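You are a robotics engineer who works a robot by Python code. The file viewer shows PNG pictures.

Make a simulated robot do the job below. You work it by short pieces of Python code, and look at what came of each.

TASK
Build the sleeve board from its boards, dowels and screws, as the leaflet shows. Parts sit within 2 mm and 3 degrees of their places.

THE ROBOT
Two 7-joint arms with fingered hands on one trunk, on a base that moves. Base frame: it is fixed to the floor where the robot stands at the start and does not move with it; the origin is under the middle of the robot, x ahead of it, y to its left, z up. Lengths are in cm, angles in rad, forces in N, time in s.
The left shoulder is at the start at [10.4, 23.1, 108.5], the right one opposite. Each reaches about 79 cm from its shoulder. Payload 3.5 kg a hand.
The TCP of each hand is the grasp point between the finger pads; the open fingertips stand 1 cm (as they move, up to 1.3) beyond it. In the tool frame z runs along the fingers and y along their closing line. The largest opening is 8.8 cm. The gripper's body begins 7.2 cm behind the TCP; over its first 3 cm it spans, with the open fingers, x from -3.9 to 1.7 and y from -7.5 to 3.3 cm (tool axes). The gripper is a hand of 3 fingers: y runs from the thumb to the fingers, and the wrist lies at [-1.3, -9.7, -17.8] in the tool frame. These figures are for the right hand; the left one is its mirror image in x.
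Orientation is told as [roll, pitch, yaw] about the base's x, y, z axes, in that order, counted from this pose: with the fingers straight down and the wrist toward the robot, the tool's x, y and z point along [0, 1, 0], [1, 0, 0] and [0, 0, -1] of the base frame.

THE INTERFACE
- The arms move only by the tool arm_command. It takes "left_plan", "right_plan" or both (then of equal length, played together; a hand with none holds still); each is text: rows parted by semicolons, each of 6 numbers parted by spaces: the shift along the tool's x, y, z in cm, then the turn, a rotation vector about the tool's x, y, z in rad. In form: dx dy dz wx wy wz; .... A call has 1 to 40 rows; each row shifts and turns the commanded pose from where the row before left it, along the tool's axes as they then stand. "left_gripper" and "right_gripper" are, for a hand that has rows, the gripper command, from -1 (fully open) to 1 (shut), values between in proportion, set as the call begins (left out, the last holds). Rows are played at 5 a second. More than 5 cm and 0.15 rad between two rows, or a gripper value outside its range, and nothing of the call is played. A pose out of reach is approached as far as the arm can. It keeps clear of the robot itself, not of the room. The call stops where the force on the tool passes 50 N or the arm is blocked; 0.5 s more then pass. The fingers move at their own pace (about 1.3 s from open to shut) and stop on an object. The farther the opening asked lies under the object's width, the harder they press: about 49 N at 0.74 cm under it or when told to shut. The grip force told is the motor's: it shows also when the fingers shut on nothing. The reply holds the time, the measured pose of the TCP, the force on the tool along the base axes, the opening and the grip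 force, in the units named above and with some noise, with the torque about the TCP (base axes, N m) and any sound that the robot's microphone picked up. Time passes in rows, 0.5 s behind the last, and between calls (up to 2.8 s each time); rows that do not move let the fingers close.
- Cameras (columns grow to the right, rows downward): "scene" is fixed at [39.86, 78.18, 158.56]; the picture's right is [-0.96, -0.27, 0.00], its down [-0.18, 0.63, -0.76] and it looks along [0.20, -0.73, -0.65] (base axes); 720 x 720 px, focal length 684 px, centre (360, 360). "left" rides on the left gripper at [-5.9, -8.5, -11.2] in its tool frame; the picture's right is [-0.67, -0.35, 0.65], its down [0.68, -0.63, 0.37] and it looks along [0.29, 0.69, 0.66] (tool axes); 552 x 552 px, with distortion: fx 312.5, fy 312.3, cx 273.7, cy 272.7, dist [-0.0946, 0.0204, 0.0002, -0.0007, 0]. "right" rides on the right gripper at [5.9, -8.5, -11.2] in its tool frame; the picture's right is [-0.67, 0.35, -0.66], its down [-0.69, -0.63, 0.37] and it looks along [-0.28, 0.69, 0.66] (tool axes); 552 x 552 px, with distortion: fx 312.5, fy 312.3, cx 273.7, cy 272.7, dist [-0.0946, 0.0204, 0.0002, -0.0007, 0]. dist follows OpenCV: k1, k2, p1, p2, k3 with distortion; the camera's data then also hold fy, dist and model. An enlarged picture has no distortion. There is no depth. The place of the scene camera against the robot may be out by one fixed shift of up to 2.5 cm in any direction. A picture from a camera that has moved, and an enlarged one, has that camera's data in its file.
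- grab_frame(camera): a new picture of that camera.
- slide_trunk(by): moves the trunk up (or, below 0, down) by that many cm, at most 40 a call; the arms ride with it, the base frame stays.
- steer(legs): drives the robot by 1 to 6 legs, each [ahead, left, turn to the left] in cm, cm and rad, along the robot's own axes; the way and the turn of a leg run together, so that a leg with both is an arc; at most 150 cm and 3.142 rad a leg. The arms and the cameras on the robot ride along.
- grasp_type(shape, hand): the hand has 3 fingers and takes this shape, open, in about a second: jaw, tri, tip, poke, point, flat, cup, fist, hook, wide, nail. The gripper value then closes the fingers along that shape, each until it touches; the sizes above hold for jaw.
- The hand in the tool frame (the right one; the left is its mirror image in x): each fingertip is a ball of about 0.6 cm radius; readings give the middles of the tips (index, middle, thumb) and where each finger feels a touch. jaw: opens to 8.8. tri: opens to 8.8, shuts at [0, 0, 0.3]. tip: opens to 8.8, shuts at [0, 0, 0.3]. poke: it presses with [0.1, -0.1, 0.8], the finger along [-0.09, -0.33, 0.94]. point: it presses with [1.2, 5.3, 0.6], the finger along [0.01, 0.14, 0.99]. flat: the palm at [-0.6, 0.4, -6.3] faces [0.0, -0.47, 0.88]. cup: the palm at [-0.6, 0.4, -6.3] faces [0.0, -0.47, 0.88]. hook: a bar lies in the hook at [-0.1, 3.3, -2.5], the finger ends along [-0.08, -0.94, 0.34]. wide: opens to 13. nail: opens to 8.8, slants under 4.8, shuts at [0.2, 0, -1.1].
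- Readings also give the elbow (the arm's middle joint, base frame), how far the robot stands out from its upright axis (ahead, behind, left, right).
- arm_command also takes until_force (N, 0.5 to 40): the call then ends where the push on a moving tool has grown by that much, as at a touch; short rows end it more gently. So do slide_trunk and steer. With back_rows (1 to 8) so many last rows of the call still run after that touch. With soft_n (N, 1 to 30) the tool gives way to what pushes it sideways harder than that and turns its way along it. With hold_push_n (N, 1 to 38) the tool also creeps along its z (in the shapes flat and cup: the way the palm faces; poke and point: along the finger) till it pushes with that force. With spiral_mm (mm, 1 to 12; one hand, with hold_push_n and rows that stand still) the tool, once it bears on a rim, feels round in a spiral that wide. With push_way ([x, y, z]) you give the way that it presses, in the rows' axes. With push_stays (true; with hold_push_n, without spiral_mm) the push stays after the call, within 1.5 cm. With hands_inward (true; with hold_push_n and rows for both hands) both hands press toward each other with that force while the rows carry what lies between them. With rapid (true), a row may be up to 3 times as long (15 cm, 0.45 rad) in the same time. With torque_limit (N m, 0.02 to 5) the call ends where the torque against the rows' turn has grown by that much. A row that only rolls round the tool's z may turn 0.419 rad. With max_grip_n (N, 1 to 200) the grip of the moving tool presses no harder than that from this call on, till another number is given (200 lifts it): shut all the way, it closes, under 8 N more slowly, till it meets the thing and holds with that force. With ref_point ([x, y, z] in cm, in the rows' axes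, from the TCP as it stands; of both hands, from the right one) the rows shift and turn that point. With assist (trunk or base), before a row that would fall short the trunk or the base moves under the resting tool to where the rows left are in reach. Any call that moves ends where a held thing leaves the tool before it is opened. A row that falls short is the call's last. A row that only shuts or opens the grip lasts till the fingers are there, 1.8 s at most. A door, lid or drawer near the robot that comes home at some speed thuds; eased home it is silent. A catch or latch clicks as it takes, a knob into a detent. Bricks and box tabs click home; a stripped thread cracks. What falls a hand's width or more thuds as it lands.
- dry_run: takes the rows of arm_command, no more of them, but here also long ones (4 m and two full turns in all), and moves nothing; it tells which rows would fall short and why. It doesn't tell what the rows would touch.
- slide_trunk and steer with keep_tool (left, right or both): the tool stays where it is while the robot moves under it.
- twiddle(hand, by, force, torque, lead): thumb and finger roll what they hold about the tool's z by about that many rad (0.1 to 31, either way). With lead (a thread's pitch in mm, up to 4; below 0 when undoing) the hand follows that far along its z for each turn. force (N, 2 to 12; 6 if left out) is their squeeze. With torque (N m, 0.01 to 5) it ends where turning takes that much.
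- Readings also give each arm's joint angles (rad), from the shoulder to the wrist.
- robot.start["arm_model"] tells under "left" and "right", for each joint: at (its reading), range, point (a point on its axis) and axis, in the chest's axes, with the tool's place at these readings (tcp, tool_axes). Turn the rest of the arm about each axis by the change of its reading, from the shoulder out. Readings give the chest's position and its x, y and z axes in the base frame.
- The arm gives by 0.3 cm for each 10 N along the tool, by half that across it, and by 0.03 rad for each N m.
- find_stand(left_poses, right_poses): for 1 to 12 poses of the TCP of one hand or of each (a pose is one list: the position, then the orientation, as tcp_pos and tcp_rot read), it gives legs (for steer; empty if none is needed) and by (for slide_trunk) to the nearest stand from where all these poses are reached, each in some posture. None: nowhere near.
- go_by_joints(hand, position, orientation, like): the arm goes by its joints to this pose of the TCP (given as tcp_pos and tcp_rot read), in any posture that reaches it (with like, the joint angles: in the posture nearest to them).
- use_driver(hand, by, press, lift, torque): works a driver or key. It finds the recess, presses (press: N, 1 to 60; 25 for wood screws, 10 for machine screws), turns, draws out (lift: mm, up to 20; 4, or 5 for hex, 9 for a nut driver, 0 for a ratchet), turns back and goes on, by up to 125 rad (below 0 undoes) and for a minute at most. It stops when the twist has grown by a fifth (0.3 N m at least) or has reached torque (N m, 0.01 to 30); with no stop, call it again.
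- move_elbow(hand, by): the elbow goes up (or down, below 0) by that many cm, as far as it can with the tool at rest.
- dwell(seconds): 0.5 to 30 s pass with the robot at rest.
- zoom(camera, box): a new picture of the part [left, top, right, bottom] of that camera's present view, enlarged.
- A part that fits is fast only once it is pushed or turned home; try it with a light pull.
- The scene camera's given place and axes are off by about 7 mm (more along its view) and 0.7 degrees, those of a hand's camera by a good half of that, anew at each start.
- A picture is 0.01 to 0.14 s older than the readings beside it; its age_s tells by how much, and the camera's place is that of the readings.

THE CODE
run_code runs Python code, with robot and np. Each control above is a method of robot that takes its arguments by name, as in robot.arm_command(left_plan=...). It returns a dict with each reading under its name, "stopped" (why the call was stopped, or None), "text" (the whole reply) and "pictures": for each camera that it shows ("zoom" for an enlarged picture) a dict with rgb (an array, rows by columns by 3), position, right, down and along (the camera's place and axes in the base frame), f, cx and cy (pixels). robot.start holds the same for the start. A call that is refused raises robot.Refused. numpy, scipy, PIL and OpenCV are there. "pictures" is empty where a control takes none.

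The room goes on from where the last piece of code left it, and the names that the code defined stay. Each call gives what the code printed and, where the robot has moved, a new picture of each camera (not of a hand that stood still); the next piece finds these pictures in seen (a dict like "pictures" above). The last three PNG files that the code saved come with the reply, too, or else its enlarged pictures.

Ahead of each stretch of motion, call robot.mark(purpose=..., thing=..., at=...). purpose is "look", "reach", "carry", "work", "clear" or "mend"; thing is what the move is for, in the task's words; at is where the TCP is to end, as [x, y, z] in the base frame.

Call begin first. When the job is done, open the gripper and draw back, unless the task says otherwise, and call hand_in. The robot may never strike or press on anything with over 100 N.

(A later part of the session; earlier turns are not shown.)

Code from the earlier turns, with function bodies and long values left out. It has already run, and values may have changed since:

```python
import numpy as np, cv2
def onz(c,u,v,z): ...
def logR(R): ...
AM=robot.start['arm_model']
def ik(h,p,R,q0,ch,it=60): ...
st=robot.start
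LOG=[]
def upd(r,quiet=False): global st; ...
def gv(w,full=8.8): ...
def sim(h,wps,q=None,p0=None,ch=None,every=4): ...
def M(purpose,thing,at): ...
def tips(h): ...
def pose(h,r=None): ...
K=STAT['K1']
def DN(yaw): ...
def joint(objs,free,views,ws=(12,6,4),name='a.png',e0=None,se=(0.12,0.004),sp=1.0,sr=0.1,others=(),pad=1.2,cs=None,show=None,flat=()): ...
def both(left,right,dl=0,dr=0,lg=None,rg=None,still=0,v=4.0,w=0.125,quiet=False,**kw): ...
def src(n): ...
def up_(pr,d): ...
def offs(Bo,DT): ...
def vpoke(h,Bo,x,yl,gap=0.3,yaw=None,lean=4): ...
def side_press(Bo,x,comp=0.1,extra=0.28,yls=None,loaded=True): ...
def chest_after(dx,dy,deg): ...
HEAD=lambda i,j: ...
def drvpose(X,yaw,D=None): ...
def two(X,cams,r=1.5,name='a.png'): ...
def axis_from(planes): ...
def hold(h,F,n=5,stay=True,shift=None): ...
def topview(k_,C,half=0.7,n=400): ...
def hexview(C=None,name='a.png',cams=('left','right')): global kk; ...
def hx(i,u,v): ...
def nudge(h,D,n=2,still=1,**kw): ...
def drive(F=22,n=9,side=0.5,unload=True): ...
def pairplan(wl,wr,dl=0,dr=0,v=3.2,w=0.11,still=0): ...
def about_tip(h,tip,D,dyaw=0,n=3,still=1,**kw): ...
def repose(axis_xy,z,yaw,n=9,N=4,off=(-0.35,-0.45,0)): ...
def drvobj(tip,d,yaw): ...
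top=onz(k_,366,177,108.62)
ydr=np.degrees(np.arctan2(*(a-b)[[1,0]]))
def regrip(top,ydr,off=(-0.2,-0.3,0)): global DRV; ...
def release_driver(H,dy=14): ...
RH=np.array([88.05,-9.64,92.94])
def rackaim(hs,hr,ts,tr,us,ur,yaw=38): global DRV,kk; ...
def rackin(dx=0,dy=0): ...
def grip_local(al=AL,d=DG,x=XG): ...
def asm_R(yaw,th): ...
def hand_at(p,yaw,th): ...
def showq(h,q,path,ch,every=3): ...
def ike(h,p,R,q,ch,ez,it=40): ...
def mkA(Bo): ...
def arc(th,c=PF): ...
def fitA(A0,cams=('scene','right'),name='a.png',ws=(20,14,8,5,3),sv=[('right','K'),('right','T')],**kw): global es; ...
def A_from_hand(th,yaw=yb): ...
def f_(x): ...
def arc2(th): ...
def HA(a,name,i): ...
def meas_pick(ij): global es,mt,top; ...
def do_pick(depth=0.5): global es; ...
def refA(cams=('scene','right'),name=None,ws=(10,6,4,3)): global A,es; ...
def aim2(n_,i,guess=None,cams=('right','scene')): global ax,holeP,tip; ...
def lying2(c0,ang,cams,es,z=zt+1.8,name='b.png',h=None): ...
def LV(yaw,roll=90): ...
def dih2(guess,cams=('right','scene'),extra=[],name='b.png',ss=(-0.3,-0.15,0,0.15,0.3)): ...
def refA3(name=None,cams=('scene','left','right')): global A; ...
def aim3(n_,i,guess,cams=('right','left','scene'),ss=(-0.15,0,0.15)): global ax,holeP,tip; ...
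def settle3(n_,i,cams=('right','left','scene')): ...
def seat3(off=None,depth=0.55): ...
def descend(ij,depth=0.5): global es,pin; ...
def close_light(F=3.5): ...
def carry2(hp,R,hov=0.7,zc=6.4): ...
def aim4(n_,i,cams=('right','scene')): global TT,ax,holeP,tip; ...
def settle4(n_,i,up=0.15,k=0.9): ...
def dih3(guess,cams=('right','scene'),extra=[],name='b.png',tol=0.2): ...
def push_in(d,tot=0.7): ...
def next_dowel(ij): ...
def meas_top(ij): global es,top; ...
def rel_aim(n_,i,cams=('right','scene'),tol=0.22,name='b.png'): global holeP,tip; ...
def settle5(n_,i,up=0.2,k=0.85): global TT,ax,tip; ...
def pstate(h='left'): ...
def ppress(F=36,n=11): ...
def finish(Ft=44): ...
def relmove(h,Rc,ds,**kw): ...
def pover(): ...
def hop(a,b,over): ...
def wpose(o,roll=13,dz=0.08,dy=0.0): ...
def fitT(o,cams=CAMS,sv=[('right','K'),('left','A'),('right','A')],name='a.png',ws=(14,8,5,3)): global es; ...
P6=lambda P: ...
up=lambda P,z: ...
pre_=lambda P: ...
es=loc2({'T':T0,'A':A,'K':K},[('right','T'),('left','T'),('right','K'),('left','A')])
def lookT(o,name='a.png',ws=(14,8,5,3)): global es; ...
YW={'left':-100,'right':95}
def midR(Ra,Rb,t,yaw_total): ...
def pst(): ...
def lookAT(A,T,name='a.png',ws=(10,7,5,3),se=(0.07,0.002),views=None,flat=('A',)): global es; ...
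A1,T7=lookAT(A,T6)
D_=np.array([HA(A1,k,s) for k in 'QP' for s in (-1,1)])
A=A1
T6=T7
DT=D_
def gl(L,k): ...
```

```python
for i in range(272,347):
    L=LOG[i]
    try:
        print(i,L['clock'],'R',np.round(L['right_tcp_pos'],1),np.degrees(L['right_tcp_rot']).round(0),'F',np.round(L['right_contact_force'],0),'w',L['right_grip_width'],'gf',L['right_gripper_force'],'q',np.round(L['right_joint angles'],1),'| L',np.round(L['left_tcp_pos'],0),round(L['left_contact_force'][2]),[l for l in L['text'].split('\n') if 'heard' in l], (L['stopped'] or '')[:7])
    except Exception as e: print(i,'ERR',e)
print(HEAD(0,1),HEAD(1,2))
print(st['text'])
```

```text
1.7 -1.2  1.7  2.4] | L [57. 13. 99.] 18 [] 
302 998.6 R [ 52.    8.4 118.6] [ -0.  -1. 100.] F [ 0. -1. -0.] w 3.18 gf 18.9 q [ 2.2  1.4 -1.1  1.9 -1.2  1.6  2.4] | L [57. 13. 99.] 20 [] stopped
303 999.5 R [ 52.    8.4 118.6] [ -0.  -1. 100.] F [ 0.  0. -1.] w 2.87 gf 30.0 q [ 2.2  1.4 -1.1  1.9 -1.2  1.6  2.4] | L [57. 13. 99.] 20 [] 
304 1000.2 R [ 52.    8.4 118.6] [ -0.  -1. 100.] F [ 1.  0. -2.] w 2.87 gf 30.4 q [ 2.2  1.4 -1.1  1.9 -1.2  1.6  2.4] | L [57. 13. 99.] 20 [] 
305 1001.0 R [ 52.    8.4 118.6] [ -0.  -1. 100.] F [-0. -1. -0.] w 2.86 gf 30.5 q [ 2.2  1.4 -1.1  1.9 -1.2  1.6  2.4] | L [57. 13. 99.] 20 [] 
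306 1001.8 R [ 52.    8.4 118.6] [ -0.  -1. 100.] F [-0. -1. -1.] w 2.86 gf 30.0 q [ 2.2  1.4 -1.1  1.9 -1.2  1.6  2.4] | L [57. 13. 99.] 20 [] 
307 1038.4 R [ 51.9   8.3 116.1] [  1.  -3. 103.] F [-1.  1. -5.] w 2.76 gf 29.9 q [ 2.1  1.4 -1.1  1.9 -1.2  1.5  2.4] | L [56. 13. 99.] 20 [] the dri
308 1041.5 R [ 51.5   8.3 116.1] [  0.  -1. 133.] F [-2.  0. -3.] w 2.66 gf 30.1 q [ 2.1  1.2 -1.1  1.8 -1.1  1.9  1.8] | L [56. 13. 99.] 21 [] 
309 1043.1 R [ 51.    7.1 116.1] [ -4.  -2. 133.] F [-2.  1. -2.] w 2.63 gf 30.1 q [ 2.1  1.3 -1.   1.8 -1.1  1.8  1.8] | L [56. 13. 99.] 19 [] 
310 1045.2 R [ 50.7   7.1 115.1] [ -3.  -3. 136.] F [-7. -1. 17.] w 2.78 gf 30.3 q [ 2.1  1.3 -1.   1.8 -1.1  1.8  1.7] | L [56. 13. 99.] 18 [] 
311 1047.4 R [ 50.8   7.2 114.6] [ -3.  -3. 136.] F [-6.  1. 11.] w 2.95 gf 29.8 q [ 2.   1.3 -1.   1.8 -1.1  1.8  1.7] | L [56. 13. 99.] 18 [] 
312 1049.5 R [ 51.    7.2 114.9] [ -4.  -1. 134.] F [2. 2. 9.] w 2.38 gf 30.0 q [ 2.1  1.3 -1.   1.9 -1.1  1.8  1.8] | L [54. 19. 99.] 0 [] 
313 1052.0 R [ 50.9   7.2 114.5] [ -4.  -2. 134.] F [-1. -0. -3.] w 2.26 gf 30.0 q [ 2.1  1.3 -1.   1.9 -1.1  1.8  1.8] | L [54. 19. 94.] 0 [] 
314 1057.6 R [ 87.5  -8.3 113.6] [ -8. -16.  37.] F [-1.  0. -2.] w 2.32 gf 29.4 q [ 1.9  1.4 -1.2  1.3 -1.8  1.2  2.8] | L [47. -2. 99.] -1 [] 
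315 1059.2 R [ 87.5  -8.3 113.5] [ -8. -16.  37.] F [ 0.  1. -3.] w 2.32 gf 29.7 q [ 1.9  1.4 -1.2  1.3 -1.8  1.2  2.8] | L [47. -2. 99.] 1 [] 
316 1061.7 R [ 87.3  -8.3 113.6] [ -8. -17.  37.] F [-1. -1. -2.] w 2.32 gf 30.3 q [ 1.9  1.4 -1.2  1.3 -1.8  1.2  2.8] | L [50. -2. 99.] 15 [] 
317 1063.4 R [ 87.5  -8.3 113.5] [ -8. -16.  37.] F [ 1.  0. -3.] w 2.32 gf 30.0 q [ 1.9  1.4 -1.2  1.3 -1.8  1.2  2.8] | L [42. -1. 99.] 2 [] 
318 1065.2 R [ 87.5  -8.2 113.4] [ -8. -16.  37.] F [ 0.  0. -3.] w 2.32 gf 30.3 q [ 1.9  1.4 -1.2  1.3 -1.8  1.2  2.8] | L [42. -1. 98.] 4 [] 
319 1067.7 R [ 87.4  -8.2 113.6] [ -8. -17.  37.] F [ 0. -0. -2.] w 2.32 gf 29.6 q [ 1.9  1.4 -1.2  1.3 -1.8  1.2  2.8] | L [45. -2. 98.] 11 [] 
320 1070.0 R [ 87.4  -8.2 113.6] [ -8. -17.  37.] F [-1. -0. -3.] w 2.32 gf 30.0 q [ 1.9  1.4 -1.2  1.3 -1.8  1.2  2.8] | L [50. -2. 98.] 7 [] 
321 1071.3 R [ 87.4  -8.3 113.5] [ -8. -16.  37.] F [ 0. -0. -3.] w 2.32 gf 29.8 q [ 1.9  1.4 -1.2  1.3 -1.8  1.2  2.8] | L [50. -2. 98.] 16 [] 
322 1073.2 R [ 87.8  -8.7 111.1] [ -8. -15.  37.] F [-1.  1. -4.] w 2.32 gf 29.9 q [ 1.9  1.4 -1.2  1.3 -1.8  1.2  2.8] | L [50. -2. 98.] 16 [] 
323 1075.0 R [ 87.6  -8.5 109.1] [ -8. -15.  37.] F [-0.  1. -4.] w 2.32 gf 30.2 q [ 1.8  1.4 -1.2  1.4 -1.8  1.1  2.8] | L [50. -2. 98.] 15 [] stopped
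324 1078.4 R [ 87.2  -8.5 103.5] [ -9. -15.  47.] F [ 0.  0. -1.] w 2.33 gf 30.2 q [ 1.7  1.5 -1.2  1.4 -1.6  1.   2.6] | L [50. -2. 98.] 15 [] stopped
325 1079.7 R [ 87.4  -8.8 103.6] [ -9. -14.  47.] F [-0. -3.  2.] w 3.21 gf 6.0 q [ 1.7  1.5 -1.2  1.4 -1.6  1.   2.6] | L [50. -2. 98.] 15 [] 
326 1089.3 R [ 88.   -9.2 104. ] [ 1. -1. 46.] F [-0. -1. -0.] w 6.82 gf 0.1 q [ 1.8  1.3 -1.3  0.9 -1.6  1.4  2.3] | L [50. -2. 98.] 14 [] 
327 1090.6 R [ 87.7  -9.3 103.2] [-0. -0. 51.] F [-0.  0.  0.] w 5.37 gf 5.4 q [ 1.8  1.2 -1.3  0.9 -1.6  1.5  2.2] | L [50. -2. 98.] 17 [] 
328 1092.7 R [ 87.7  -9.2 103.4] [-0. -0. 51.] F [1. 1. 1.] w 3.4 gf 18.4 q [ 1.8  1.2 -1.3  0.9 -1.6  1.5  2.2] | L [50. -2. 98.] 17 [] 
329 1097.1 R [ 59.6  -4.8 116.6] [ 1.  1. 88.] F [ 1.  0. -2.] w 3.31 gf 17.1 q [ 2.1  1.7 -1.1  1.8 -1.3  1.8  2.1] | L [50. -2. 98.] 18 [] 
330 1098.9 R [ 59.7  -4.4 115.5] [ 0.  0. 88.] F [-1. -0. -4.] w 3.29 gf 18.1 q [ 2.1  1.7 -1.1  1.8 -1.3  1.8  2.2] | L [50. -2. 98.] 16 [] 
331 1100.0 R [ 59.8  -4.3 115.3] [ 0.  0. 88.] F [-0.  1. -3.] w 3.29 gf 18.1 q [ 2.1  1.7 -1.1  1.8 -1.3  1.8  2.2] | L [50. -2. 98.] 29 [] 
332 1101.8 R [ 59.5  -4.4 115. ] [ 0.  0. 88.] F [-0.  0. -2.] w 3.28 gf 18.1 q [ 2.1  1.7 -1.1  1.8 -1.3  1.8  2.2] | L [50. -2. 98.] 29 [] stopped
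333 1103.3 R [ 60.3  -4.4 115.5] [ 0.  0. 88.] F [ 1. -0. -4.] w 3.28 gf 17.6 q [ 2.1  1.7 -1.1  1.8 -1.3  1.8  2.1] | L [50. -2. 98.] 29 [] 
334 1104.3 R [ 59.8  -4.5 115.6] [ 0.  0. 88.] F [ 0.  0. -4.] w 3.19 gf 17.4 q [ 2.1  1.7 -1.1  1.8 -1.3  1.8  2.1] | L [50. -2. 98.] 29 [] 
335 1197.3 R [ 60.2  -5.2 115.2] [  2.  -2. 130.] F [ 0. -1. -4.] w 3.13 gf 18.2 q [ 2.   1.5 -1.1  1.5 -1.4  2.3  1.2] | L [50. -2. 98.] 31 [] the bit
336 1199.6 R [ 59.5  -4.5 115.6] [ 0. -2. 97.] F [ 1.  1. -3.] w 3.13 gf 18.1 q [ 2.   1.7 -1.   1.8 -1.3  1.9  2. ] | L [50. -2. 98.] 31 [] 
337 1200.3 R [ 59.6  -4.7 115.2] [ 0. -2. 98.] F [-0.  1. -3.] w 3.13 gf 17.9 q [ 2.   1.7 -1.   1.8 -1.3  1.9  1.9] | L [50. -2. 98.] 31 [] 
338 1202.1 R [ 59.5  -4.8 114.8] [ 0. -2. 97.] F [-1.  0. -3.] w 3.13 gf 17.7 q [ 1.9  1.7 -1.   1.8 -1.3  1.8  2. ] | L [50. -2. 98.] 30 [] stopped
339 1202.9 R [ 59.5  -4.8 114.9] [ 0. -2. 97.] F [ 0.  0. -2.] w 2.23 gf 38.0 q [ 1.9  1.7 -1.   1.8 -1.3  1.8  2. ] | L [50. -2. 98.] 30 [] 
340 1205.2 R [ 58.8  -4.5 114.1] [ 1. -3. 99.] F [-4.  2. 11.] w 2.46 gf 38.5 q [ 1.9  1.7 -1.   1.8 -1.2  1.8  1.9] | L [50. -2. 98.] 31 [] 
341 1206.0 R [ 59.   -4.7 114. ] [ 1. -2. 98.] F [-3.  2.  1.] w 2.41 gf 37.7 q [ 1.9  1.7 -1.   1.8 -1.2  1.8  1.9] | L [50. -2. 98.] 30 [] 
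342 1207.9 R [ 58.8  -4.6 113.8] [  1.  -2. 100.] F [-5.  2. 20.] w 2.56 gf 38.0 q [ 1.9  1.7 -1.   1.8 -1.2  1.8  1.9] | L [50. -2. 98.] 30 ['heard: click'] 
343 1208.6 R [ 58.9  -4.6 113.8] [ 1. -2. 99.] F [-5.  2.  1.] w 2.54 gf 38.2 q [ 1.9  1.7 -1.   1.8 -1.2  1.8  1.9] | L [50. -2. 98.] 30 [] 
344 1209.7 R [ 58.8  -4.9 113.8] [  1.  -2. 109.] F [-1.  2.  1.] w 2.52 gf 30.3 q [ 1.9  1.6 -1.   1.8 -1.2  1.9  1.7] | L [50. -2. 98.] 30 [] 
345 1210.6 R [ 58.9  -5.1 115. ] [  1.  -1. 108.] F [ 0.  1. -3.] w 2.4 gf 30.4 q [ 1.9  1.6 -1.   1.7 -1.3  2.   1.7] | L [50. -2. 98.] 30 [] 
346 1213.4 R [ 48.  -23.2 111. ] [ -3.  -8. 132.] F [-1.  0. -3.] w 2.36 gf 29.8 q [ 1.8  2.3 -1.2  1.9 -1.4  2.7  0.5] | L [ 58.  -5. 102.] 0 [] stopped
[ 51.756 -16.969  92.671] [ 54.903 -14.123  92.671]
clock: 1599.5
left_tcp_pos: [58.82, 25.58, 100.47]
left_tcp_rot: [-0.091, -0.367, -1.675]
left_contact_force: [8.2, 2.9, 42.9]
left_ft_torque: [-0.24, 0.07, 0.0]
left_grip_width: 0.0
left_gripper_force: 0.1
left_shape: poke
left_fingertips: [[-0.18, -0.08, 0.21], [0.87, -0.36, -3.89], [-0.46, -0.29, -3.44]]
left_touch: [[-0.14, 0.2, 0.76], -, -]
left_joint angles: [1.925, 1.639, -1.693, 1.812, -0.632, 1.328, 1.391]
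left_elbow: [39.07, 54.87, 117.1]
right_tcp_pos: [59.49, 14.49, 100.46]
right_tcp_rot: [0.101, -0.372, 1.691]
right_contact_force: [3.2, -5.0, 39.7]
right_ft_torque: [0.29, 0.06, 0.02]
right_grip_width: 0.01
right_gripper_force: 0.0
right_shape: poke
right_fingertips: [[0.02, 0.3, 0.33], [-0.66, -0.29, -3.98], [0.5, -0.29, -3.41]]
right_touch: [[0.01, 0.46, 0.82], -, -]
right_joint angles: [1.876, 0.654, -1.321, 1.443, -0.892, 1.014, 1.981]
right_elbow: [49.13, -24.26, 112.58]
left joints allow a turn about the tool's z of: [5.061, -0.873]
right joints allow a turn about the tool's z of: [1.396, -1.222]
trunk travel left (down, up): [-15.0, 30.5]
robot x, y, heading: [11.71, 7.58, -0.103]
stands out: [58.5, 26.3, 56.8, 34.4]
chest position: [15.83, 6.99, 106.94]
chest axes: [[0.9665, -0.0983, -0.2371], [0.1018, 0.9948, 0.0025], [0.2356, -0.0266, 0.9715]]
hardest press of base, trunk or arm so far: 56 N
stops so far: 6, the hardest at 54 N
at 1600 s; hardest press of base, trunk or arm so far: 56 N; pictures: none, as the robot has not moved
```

```python
for i in range(276,302):
    L=LOG[i]
    print(i,L['clock'],'R',np.round(L['right_tcp_pos'],1),np.degrees(L['right_tcp_rot']).round(0),'F',np.round(L['right_contact_force'],0),'w',L['right_grip_width'],'gf',L['right_gripper_force'],'q',np.round(L['right_joint angles'],1),'| L',np.round(L['left_tcp_pos'],0),round(L['left_contact_force'][2]),gl(L,'robot x, y, heading') if 0 else L.get('robot x, y, heading'), (L['stopped'] or '')[:7])
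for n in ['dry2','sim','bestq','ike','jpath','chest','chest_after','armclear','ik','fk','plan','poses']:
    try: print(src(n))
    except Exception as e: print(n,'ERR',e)
```

```text
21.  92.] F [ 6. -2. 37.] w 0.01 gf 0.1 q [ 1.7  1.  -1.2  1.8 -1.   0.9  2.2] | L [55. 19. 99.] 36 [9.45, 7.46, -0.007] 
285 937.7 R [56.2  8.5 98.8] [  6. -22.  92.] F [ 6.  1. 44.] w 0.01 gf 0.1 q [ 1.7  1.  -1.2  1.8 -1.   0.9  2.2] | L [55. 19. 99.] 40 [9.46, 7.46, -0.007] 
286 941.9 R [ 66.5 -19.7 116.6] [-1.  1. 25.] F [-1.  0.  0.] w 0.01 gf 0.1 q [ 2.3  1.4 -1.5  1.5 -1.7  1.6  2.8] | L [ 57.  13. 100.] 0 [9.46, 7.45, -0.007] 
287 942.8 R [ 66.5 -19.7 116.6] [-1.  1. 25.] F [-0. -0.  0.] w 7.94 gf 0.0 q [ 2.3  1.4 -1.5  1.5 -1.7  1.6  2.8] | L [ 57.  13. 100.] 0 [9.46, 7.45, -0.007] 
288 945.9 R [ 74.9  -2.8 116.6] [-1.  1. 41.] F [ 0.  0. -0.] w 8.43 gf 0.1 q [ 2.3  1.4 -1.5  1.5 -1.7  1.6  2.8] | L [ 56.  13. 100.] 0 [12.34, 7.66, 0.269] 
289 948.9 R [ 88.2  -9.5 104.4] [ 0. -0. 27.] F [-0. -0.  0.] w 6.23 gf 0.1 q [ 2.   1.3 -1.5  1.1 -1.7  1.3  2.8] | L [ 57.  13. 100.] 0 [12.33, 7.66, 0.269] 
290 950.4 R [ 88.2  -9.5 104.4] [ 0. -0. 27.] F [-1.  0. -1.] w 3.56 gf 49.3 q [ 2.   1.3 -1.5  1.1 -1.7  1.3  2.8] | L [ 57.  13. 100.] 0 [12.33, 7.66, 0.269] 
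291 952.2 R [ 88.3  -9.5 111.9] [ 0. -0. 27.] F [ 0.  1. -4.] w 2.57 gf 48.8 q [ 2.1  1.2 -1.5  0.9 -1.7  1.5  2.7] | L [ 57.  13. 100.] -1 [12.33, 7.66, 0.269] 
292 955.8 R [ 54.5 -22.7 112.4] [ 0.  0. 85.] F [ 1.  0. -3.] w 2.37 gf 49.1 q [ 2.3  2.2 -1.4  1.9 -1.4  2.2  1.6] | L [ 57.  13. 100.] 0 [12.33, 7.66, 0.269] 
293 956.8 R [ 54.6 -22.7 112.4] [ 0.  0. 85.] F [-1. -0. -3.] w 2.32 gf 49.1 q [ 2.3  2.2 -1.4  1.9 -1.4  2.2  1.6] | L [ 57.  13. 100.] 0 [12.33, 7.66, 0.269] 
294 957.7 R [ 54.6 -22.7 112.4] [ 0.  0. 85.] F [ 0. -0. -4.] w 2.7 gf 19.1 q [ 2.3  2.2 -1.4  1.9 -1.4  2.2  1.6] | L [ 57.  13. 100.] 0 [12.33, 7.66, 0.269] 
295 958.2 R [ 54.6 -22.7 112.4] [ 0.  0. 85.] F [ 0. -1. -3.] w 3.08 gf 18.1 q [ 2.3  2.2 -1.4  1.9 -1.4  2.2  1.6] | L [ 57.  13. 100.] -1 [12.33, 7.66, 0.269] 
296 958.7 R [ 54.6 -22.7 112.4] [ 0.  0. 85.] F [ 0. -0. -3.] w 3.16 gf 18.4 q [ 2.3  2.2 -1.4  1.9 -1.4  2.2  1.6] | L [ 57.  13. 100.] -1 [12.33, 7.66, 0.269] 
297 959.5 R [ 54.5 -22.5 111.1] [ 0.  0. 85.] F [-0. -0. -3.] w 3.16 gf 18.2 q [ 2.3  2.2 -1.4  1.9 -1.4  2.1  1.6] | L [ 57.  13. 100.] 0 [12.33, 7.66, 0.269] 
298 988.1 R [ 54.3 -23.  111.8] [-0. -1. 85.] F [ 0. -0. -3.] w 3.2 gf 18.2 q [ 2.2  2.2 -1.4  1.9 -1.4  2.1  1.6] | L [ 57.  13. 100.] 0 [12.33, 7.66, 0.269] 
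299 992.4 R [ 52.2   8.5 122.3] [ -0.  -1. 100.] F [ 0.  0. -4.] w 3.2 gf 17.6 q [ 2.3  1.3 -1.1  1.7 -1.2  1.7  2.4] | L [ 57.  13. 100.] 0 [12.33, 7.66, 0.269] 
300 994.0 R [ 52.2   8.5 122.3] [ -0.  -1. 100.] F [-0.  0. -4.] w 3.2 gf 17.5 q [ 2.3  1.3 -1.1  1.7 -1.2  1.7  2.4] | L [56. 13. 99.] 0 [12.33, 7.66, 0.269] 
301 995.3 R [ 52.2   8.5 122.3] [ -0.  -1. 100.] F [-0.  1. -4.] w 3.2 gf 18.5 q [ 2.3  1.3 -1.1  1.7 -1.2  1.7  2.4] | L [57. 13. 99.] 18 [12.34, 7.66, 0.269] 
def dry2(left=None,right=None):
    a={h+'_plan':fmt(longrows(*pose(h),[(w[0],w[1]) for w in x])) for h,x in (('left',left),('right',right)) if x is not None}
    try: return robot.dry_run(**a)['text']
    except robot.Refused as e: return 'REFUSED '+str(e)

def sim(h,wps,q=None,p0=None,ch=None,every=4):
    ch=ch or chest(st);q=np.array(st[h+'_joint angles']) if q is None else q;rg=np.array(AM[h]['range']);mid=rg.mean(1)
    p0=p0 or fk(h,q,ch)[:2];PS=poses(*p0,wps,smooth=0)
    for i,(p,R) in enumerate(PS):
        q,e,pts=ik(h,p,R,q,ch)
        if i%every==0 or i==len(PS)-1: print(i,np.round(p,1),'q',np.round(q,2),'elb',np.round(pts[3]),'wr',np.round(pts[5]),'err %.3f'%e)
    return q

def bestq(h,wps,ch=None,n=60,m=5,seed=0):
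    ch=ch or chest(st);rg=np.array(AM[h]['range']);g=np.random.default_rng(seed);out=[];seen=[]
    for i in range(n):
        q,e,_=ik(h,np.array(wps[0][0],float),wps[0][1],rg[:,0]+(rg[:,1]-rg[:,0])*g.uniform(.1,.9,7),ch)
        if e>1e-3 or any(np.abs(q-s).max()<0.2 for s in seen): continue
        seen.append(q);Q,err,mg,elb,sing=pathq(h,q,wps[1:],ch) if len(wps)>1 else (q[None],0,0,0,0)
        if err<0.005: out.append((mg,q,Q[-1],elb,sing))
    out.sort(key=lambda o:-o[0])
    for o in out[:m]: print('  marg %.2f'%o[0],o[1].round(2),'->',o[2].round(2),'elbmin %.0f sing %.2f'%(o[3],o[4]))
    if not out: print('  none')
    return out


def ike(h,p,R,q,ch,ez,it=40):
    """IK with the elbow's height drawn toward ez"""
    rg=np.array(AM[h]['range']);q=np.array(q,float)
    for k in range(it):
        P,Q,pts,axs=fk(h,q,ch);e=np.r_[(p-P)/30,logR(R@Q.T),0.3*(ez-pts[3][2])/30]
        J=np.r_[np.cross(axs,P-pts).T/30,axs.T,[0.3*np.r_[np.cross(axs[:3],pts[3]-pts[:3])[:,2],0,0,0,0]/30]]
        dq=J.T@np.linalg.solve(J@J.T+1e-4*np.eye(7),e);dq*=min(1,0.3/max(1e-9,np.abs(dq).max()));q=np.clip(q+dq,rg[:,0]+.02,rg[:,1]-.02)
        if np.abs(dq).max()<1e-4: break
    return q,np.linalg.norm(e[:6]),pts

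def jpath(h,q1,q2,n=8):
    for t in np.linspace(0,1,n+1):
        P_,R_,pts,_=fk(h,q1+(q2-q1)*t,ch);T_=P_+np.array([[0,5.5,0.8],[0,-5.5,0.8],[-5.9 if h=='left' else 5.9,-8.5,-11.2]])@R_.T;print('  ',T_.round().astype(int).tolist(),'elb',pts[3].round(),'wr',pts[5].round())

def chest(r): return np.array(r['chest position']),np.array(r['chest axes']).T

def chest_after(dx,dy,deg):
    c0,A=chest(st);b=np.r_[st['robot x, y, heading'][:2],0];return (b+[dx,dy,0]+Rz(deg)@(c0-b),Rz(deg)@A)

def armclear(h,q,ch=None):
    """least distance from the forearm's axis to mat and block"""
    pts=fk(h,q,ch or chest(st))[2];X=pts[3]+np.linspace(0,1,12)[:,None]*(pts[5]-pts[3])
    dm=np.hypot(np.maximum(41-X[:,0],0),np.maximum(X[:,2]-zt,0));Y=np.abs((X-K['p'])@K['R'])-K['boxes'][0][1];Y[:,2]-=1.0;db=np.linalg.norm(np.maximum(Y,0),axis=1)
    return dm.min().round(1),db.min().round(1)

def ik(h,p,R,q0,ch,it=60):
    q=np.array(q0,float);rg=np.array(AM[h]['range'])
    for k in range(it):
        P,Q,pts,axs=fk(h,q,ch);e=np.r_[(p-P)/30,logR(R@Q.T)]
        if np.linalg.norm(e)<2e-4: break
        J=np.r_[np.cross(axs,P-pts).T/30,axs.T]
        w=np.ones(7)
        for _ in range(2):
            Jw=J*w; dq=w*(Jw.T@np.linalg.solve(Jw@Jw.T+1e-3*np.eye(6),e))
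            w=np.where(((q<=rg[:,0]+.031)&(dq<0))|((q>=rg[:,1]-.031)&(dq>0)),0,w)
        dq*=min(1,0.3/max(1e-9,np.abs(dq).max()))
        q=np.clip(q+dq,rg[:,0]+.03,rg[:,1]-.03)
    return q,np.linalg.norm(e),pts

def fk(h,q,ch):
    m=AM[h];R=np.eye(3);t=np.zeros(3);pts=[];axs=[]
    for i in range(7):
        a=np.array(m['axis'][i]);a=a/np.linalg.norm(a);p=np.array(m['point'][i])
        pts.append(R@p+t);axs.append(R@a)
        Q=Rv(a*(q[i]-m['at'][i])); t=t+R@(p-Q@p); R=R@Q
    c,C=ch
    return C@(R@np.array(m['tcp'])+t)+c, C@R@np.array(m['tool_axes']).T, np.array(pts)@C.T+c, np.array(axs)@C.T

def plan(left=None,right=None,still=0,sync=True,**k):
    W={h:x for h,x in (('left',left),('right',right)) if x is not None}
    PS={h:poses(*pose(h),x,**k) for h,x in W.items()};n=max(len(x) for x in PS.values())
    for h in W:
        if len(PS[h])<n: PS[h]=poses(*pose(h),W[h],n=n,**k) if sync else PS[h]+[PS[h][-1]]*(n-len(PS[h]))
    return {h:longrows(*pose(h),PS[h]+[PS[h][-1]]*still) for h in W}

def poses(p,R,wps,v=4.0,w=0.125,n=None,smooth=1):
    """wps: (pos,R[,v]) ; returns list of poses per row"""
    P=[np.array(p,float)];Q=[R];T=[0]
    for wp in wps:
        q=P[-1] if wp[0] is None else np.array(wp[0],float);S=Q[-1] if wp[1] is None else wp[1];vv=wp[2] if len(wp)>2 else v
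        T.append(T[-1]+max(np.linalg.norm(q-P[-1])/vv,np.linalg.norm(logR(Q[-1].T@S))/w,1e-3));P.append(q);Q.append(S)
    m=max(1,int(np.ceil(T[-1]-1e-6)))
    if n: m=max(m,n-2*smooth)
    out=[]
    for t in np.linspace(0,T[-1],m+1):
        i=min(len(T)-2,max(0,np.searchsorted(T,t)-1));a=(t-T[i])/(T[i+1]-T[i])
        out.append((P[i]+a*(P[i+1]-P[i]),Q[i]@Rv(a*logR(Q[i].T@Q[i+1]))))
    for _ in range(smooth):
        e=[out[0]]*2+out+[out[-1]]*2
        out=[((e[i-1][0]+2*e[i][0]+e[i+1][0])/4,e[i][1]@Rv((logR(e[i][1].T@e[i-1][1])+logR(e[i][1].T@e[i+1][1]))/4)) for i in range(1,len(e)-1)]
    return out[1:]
at 1600 s; hardest press of base, trunk or arm so far: 56 N; pictures: none, as the robot has not moved
```

```python
print([ (i,LOG[i].get('right_shape')) for i in (286,287,290,328,369,386)], AM['right']['range'], AM['left']['range'])
HQ=T6['p']+T6['R']@[0.015,15.13,0.9];HPp=T6['p']+T6['R']@[0.015,4.33,0.9];print(HQ,HPp)
cs=two(np.array([88.05,-9.64,104]),('scene','left'),r=6)
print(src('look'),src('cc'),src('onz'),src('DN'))
print(top if 'top' in globals() else None, ydr if 'ydr' in globals() else None)
ch2=chest_after(0.6,0.1,21.4)
print('rack');q_=sim('right',[(np.array([70,2,114.]),DN(70))],every=20)
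q_,e_,pts_=ik('right',np.array([70,2,114.]),DN(70),q_,ch2);print(q_,e_,pts_[3])
q_=sim('right',[(np.array([88,-9.3,112.]),DN(49)),(np.array([88,-9.3,103.2]),DN(49))],q=q_,ch=ch2)
```

```text
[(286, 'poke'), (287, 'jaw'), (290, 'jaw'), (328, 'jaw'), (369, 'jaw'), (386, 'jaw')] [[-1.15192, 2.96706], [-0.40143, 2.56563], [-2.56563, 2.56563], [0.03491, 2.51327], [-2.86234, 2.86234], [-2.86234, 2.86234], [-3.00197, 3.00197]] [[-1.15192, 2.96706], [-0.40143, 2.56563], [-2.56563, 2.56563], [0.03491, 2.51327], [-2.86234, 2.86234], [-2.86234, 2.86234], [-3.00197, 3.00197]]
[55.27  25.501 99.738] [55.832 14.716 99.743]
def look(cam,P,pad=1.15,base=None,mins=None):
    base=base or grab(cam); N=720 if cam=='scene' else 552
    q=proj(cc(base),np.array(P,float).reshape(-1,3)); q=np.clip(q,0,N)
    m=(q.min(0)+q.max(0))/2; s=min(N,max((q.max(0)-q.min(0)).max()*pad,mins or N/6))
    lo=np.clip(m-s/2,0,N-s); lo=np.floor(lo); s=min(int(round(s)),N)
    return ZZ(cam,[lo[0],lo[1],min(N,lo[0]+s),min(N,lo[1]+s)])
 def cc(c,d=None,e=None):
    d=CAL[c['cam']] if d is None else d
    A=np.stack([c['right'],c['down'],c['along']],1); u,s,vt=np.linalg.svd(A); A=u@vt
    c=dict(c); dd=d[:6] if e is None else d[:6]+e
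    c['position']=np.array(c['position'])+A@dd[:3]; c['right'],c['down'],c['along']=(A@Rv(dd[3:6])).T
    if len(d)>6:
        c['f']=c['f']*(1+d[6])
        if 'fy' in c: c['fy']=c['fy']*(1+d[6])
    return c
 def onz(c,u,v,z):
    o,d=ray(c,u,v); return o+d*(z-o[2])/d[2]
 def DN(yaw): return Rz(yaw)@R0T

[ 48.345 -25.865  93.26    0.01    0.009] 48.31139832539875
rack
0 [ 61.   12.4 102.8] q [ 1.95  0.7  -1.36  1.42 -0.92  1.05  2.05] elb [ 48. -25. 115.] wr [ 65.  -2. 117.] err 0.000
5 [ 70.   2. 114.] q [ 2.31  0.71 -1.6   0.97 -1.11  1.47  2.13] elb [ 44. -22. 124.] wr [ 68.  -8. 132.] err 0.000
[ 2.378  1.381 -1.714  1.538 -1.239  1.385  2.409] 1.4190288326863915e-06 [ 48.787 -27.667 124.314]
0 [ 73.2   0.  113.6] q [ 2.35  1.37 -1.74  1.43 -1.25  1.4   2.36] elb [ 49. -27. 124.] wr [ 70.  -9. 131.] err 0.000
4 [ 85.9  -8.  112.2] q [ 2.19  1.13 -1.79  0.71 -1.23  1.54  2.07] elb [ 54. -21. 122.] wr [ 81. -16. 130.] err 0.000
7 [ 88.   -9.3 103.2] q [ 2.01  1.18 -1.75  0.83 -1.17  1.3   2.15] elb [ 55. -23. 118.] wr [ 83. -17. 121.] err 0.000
at 1600 s; hardest press of base, trunk or arm so far: 56 N; pictures: a.png
```

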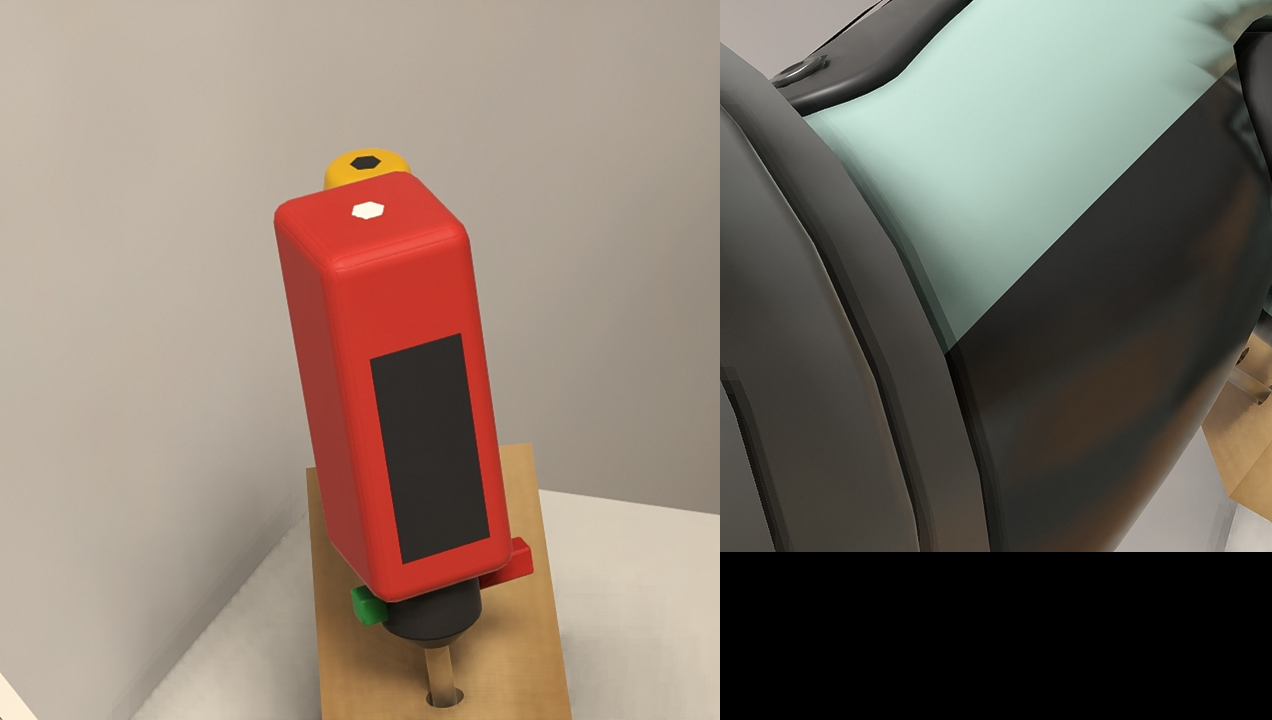

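```python
def drvtop(k_,c,corners_):
    top=onz(k_,*c,108.62);C_=np.array([onz(k_,*u,108.45) for u in corners_]);E=np.roll(C_,-1,0)-C_
    a=np.degrees(np.arctan2(E[:,1],E[:,0]))%90;print('top',top,'sides',np.linalg.norm(E,axis=1).round(2),'yaw',a.round(1),'centre',C_.mean(0));return top,a.mean()
top,ydr=drvtop(cs[0],(368,210),[(273,206),(410,169),(471,230),(336,272)])
pl,Rl=pose('left');pr,Rr=pose('right')
offl=np.array([0,0,0.036*st['left_contact_force'][2]]);offr=np.array([0,0,0.036*st['right_contact_force'][2]])
gQ=vpoke('left',T6,0.015,15.13,1.2,yaw=YW['left'],lean=2)
WL=[(pl+offl+[0,0,1.2],Rl,1.2),up_(gQ,offl)]
WR=[(pr+offr+[0,0,1.6],Rr,1.2),(pr+offr+[2,-2.5,7],Rr),(np.array([70,2,114.])+offr,DN(70))]
M('reach','electric driver',[70,2,114])
both(WL,WR)
```

```text
top [ 87.645  -9.352 108.62 ] sides [3.88 4.06 3.85 4.28] yaw [47.  47.1 50.3 47.6] centre [ 87.485  -9.232 108.45 ]
rows 12
t 1602.4 stopped: None
  left [55.68, 25.69, 101.38] [ -6.1 -20.6 -96. ] F [0.3, 0.8, 0.2] M [0.03, -0.01, -0.02] w 0.0 gf 0.0 elb [36.07, 56.38, 117.18] q [ 1.96  1.74 -1.66  1.96 -0.65  1.3   1.49]
  right [70.32, 2.76, 113.63] [-0.1  1.  70.2] F [-1.4, 0.2, 0.8] M [-0.01, 0.0, 0.02] w 0.01 gf 0.0 elb [44.89, -22.16, 124.7] q [ 2.32  0.72 -1.58  1.01 -1.14  1.46  2.16]
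  | left joints allow a turn about the tool's z of: [5.061, -0.873]
  | right joints allow a turn about the tool's z of: [0.524, -0.349]
  | hardest press of base, trunk or arm so far: 56 N
  | stops so far: 6, the hardest at 54 N
at 1602 s; hardest press of base, trunk or arm so far: 56 N; pictures: scene, right, left
```

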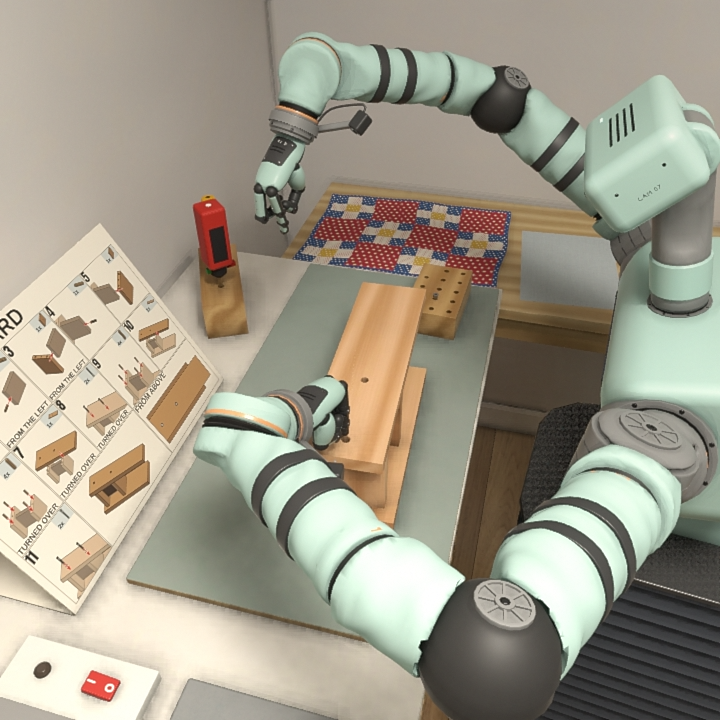

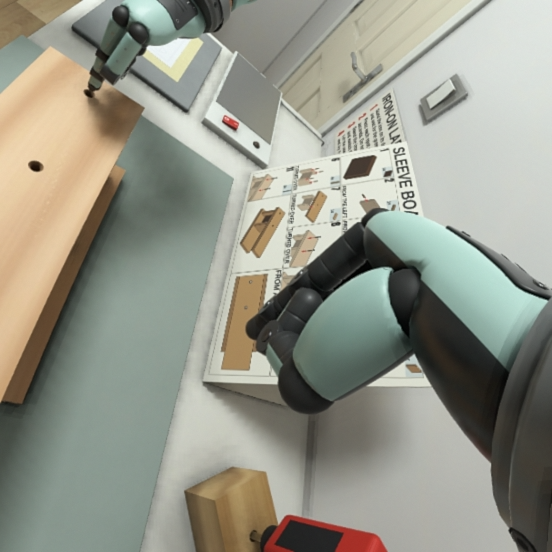

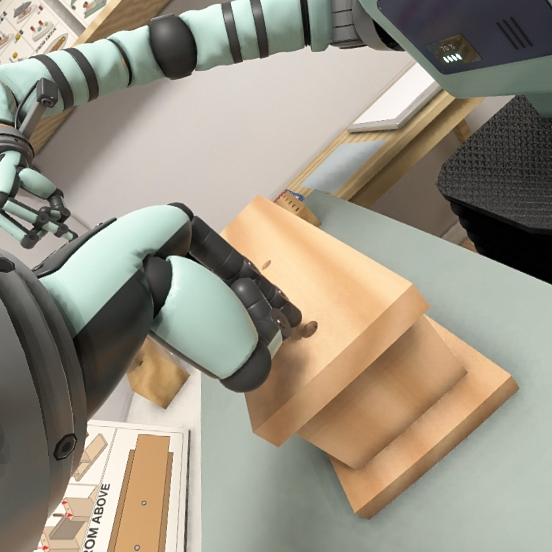

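```python
M('reach','electric driver',[87.9,-9.3,103.3])
upd(robot.grasp_type(shape='jaw',hand='right'),True)
r=upd(robot.steer(legs=[[0.6,0,0.373]],keep_tool='both'));print(st['robot x, y, heading'],st['right_fingertips'])
```

```text
t 1607.0 stopped: None
  left [55.83, 25.32, 101.36] [ -6.3 -20.6 -96.4] F [-0.2, 0.0, 0.5] M [0.0, 0.02, 0.0] w 0.0 gf 0.0 elb [35.57, 54.49, 117.24] q [ 1.98  1.09 -1.59  1.61 -0.63  1.36  1.42]
  right [70.35, 2.67, 113.63] [-0.1  1.2 69.7] F [0.6, 0.5, -0.7] M [0.01, 0.01, 0.0] w 8.15 gf 0.0 elb [49.21, -27.55, 124.13] q [ 2.36  1.38 -1.67  1.56 -1.28  1.41  2.44]
  | hardest press of base, trunk or arm so far: 56 N
  | stops so far: 6, the hardest at 54 N
[12.36, 7.85, 0.269] [[0.48, 4.97, 0.21], [-0.92, 4.85, 0.34], [-0.02, -5.02, 0.09]]
at 1607 s; hardest press of base, trunk or arm so far: 56 N; pictures: scene, right
```

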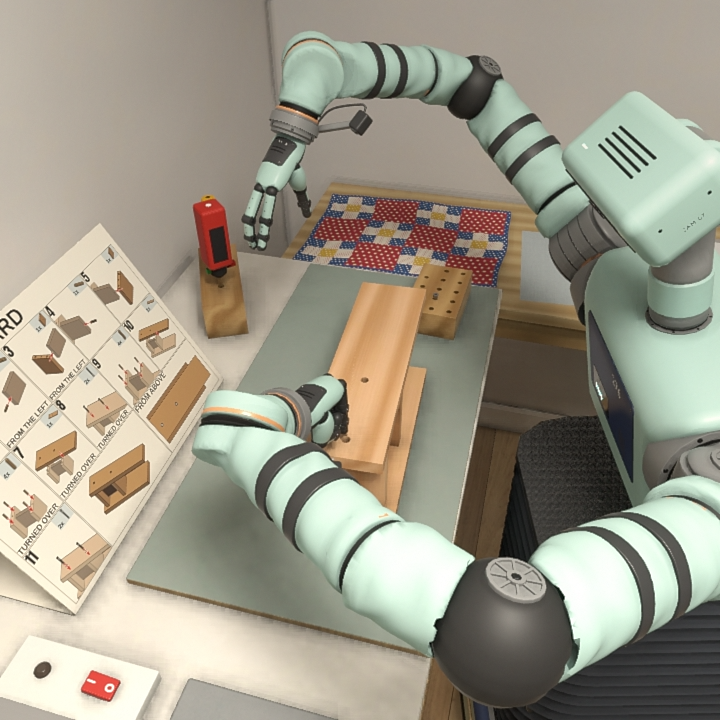

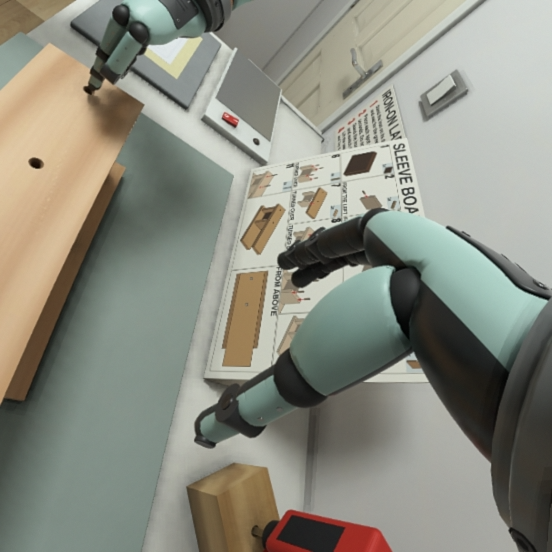

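```python
ax=top+(RH-top)*(108.62-103.3)/(108.62-92.94);R_=DN(ydr);G=ax-R_@np.array([-0.2,-0.3,0]);print(G)
gQ=vpoke('left',T6,0.015,15.13,0.15,yaw=YW['left'],lean=2)
M('reach','electric driver',G)
both([gQ+(0.3,)],[(G+[-1.0,0.6,9.5],R_),(G+[0,0,6.5],R_,2.0),(G+[0,0,0.9],R_,1.6)],rg=gv(7.0),still=1)
cs=two(np.array([87.8,-9.4,105]),('scene','right'),r=5)
```

```text
[ 87.834  -9.093 103.3  ]
rows 13
t 1612.2 stopped: None
  left [55.14, 25.75, 100.7] [ -5.5 -21.4 -96.2] F [0.4, -0.4, 0.2] M [0.02, 0.03, -0.02] w 0.0 gf 0.1 elb [34.88, 55.37, 117.07] q [ 1.96  1.12 -1.58  1.65 -0.62  1.33  1.42]
  right [87.61, -9.15, 104.25] [-0.1 -0.1 48.1] F [0.8, 0.2, 0.5] M [-0.02, 0.01, 0.02] w 6.83 gf 0.0 elb [53.84, -25.01, 118.54] q [ 2.02  1.24 -1.68  0.94 -1.26  1.3   2.24]
  | left joints allow a turn about the tool's z of: [5.061, -1.396]
  | right joints allow a turn about the tool's z of: [0.349, -0.349]
  | hardest press of base, trunk or arm so far: 56 N
  | stops so far: 6, the hardest at 54 N
at 1612 s; hardest press of base, trunk or arm so far: 56 N; pictures: scene, right, left, a.png
```

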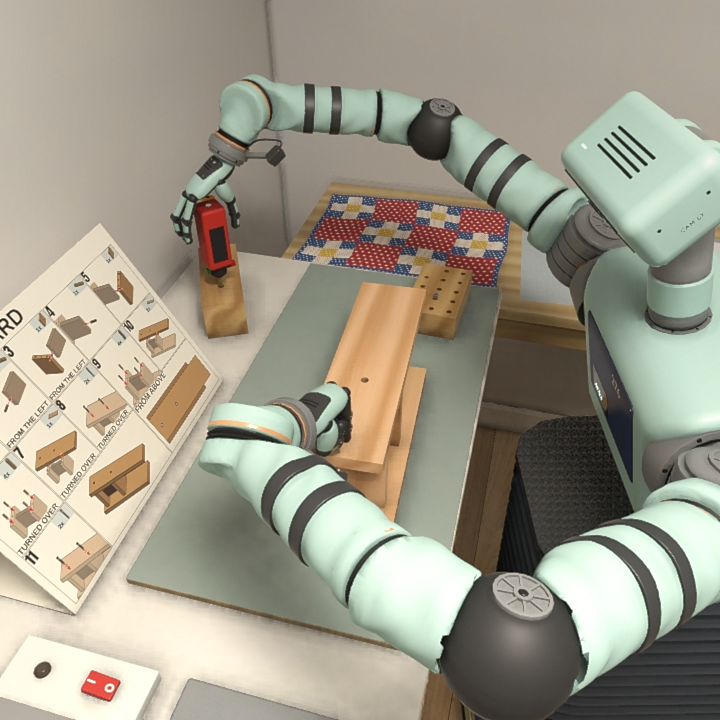

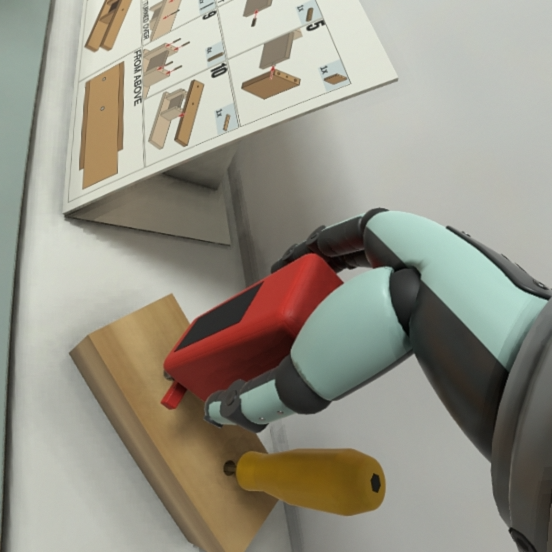

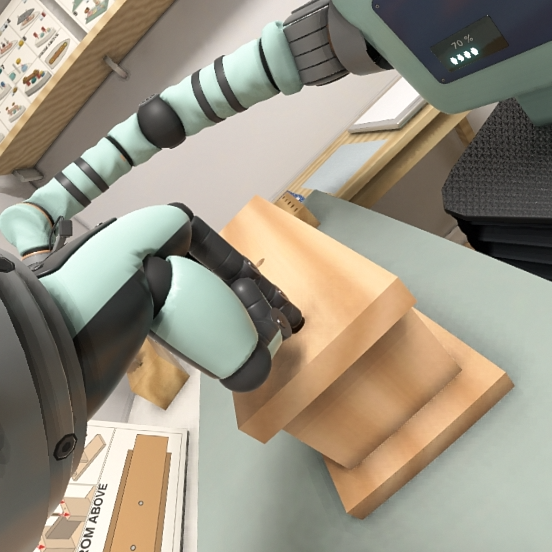

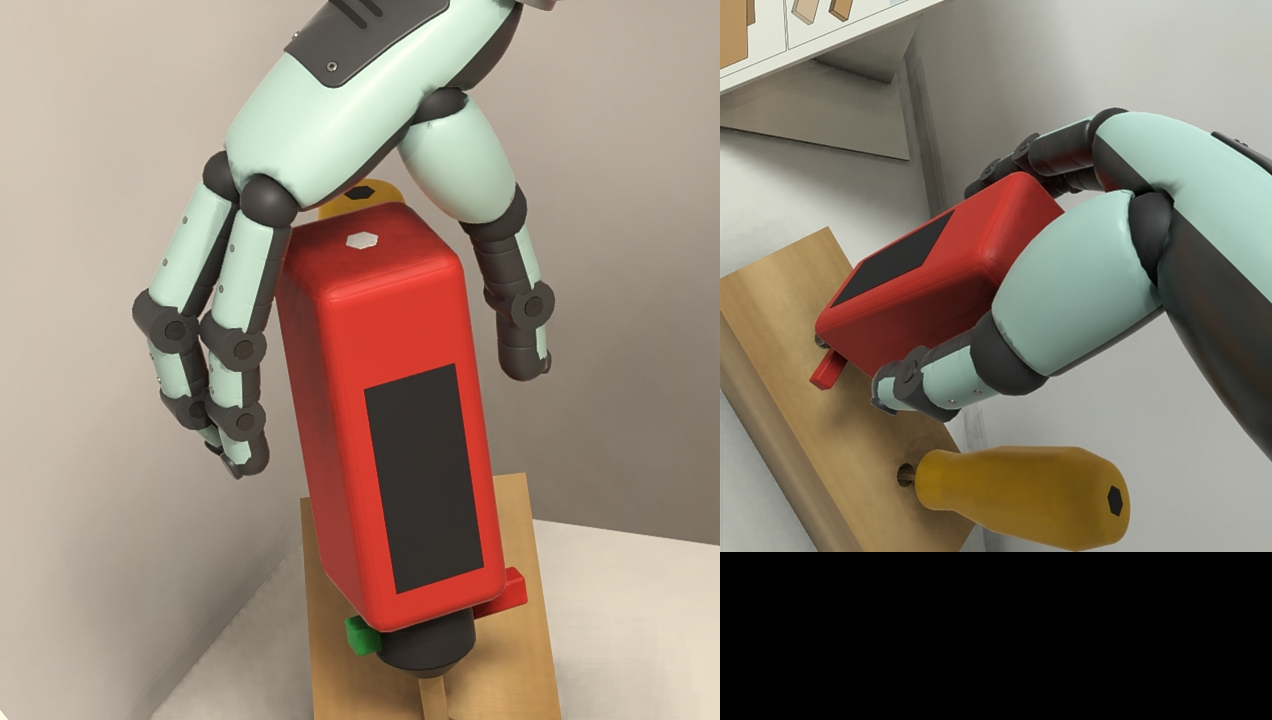

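```python
d_=HQ-tips('left')[0];print(d_)
M('work','top board',pose('left')[0]+[d_[0],d_[1],-0.4])
hold('left',28,n=7,shift=[d_[0],d_[1],0]);print(tips('left')[0],st['left_touch'] if 'left_touch' in st else None)
regrip(top,ydr)
```

```text
[ 0.398 -0.073 -0.744]
t 1613.9 stopped: None
  left [55.7, 25.75, 100.16] [ -5.3 -21.9 -96.1] F [-1.0, 2.3, 27.0] M [-0.15, 0.05, 0.02] w 0.0 gf 0.0 elb [35.03, 55.01, 116.47] q [ 1.94  1.1  -1.58  1.62 -0.62  1.34  1.39]
  | left_touch: [[-0.02, 0.28, 0.8], -, -]
  | left joints allow a turn about the tool's z of: [5.061, -1.396]
  | hardest press of base, trunk or arm so far: 56 N
  | stops so far: 6, the hardest at 54 N
[55.433 25.572 99.943] [[-0.02, 0.28, 0.8], None, None]
[ 0.176  0.073 -0.15 ]
t 1617.5 stopped: None
  right [88.08, -9.09, 103.21] [-0.1 -0.1 48.2] F [-0.1, 0.3, -0.1] M [-0.01, 0.08, 0.0] w 3.37 gf 18.0 elb [54.76, -24.13, 117.48] q [ 1.99  1.22 -1.67  0.9  -1.25  1.29  2.22]
  | left_touch: [[-0.06, 0.31, 0.71], -, -]
  | right_touch: [[0.47, 1.97, 0.29], [-0.86, 1.89, 0.3], [-0.01, -2.17, 0.31]]
  | right joints allow a turn about the tool's z of: [0.349, -0.349]
  | hardest press of base, trunk or arm so far: 56 N
  | stops so far: 6, the hardest at 54 N
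  tips [[0.45, 2.36, 0.29], [-0.92, 2.29, 0.29], [0.0, -2.64, 0.32]]
{'t': array([-0.533, -0.44 , 16.779]), 'a': array([-0.03 ,  0.002,  1.   ])}
at 1618 s; hardest press of base, trunk or arm so far: 56 N; pictures: scene, right, left
```

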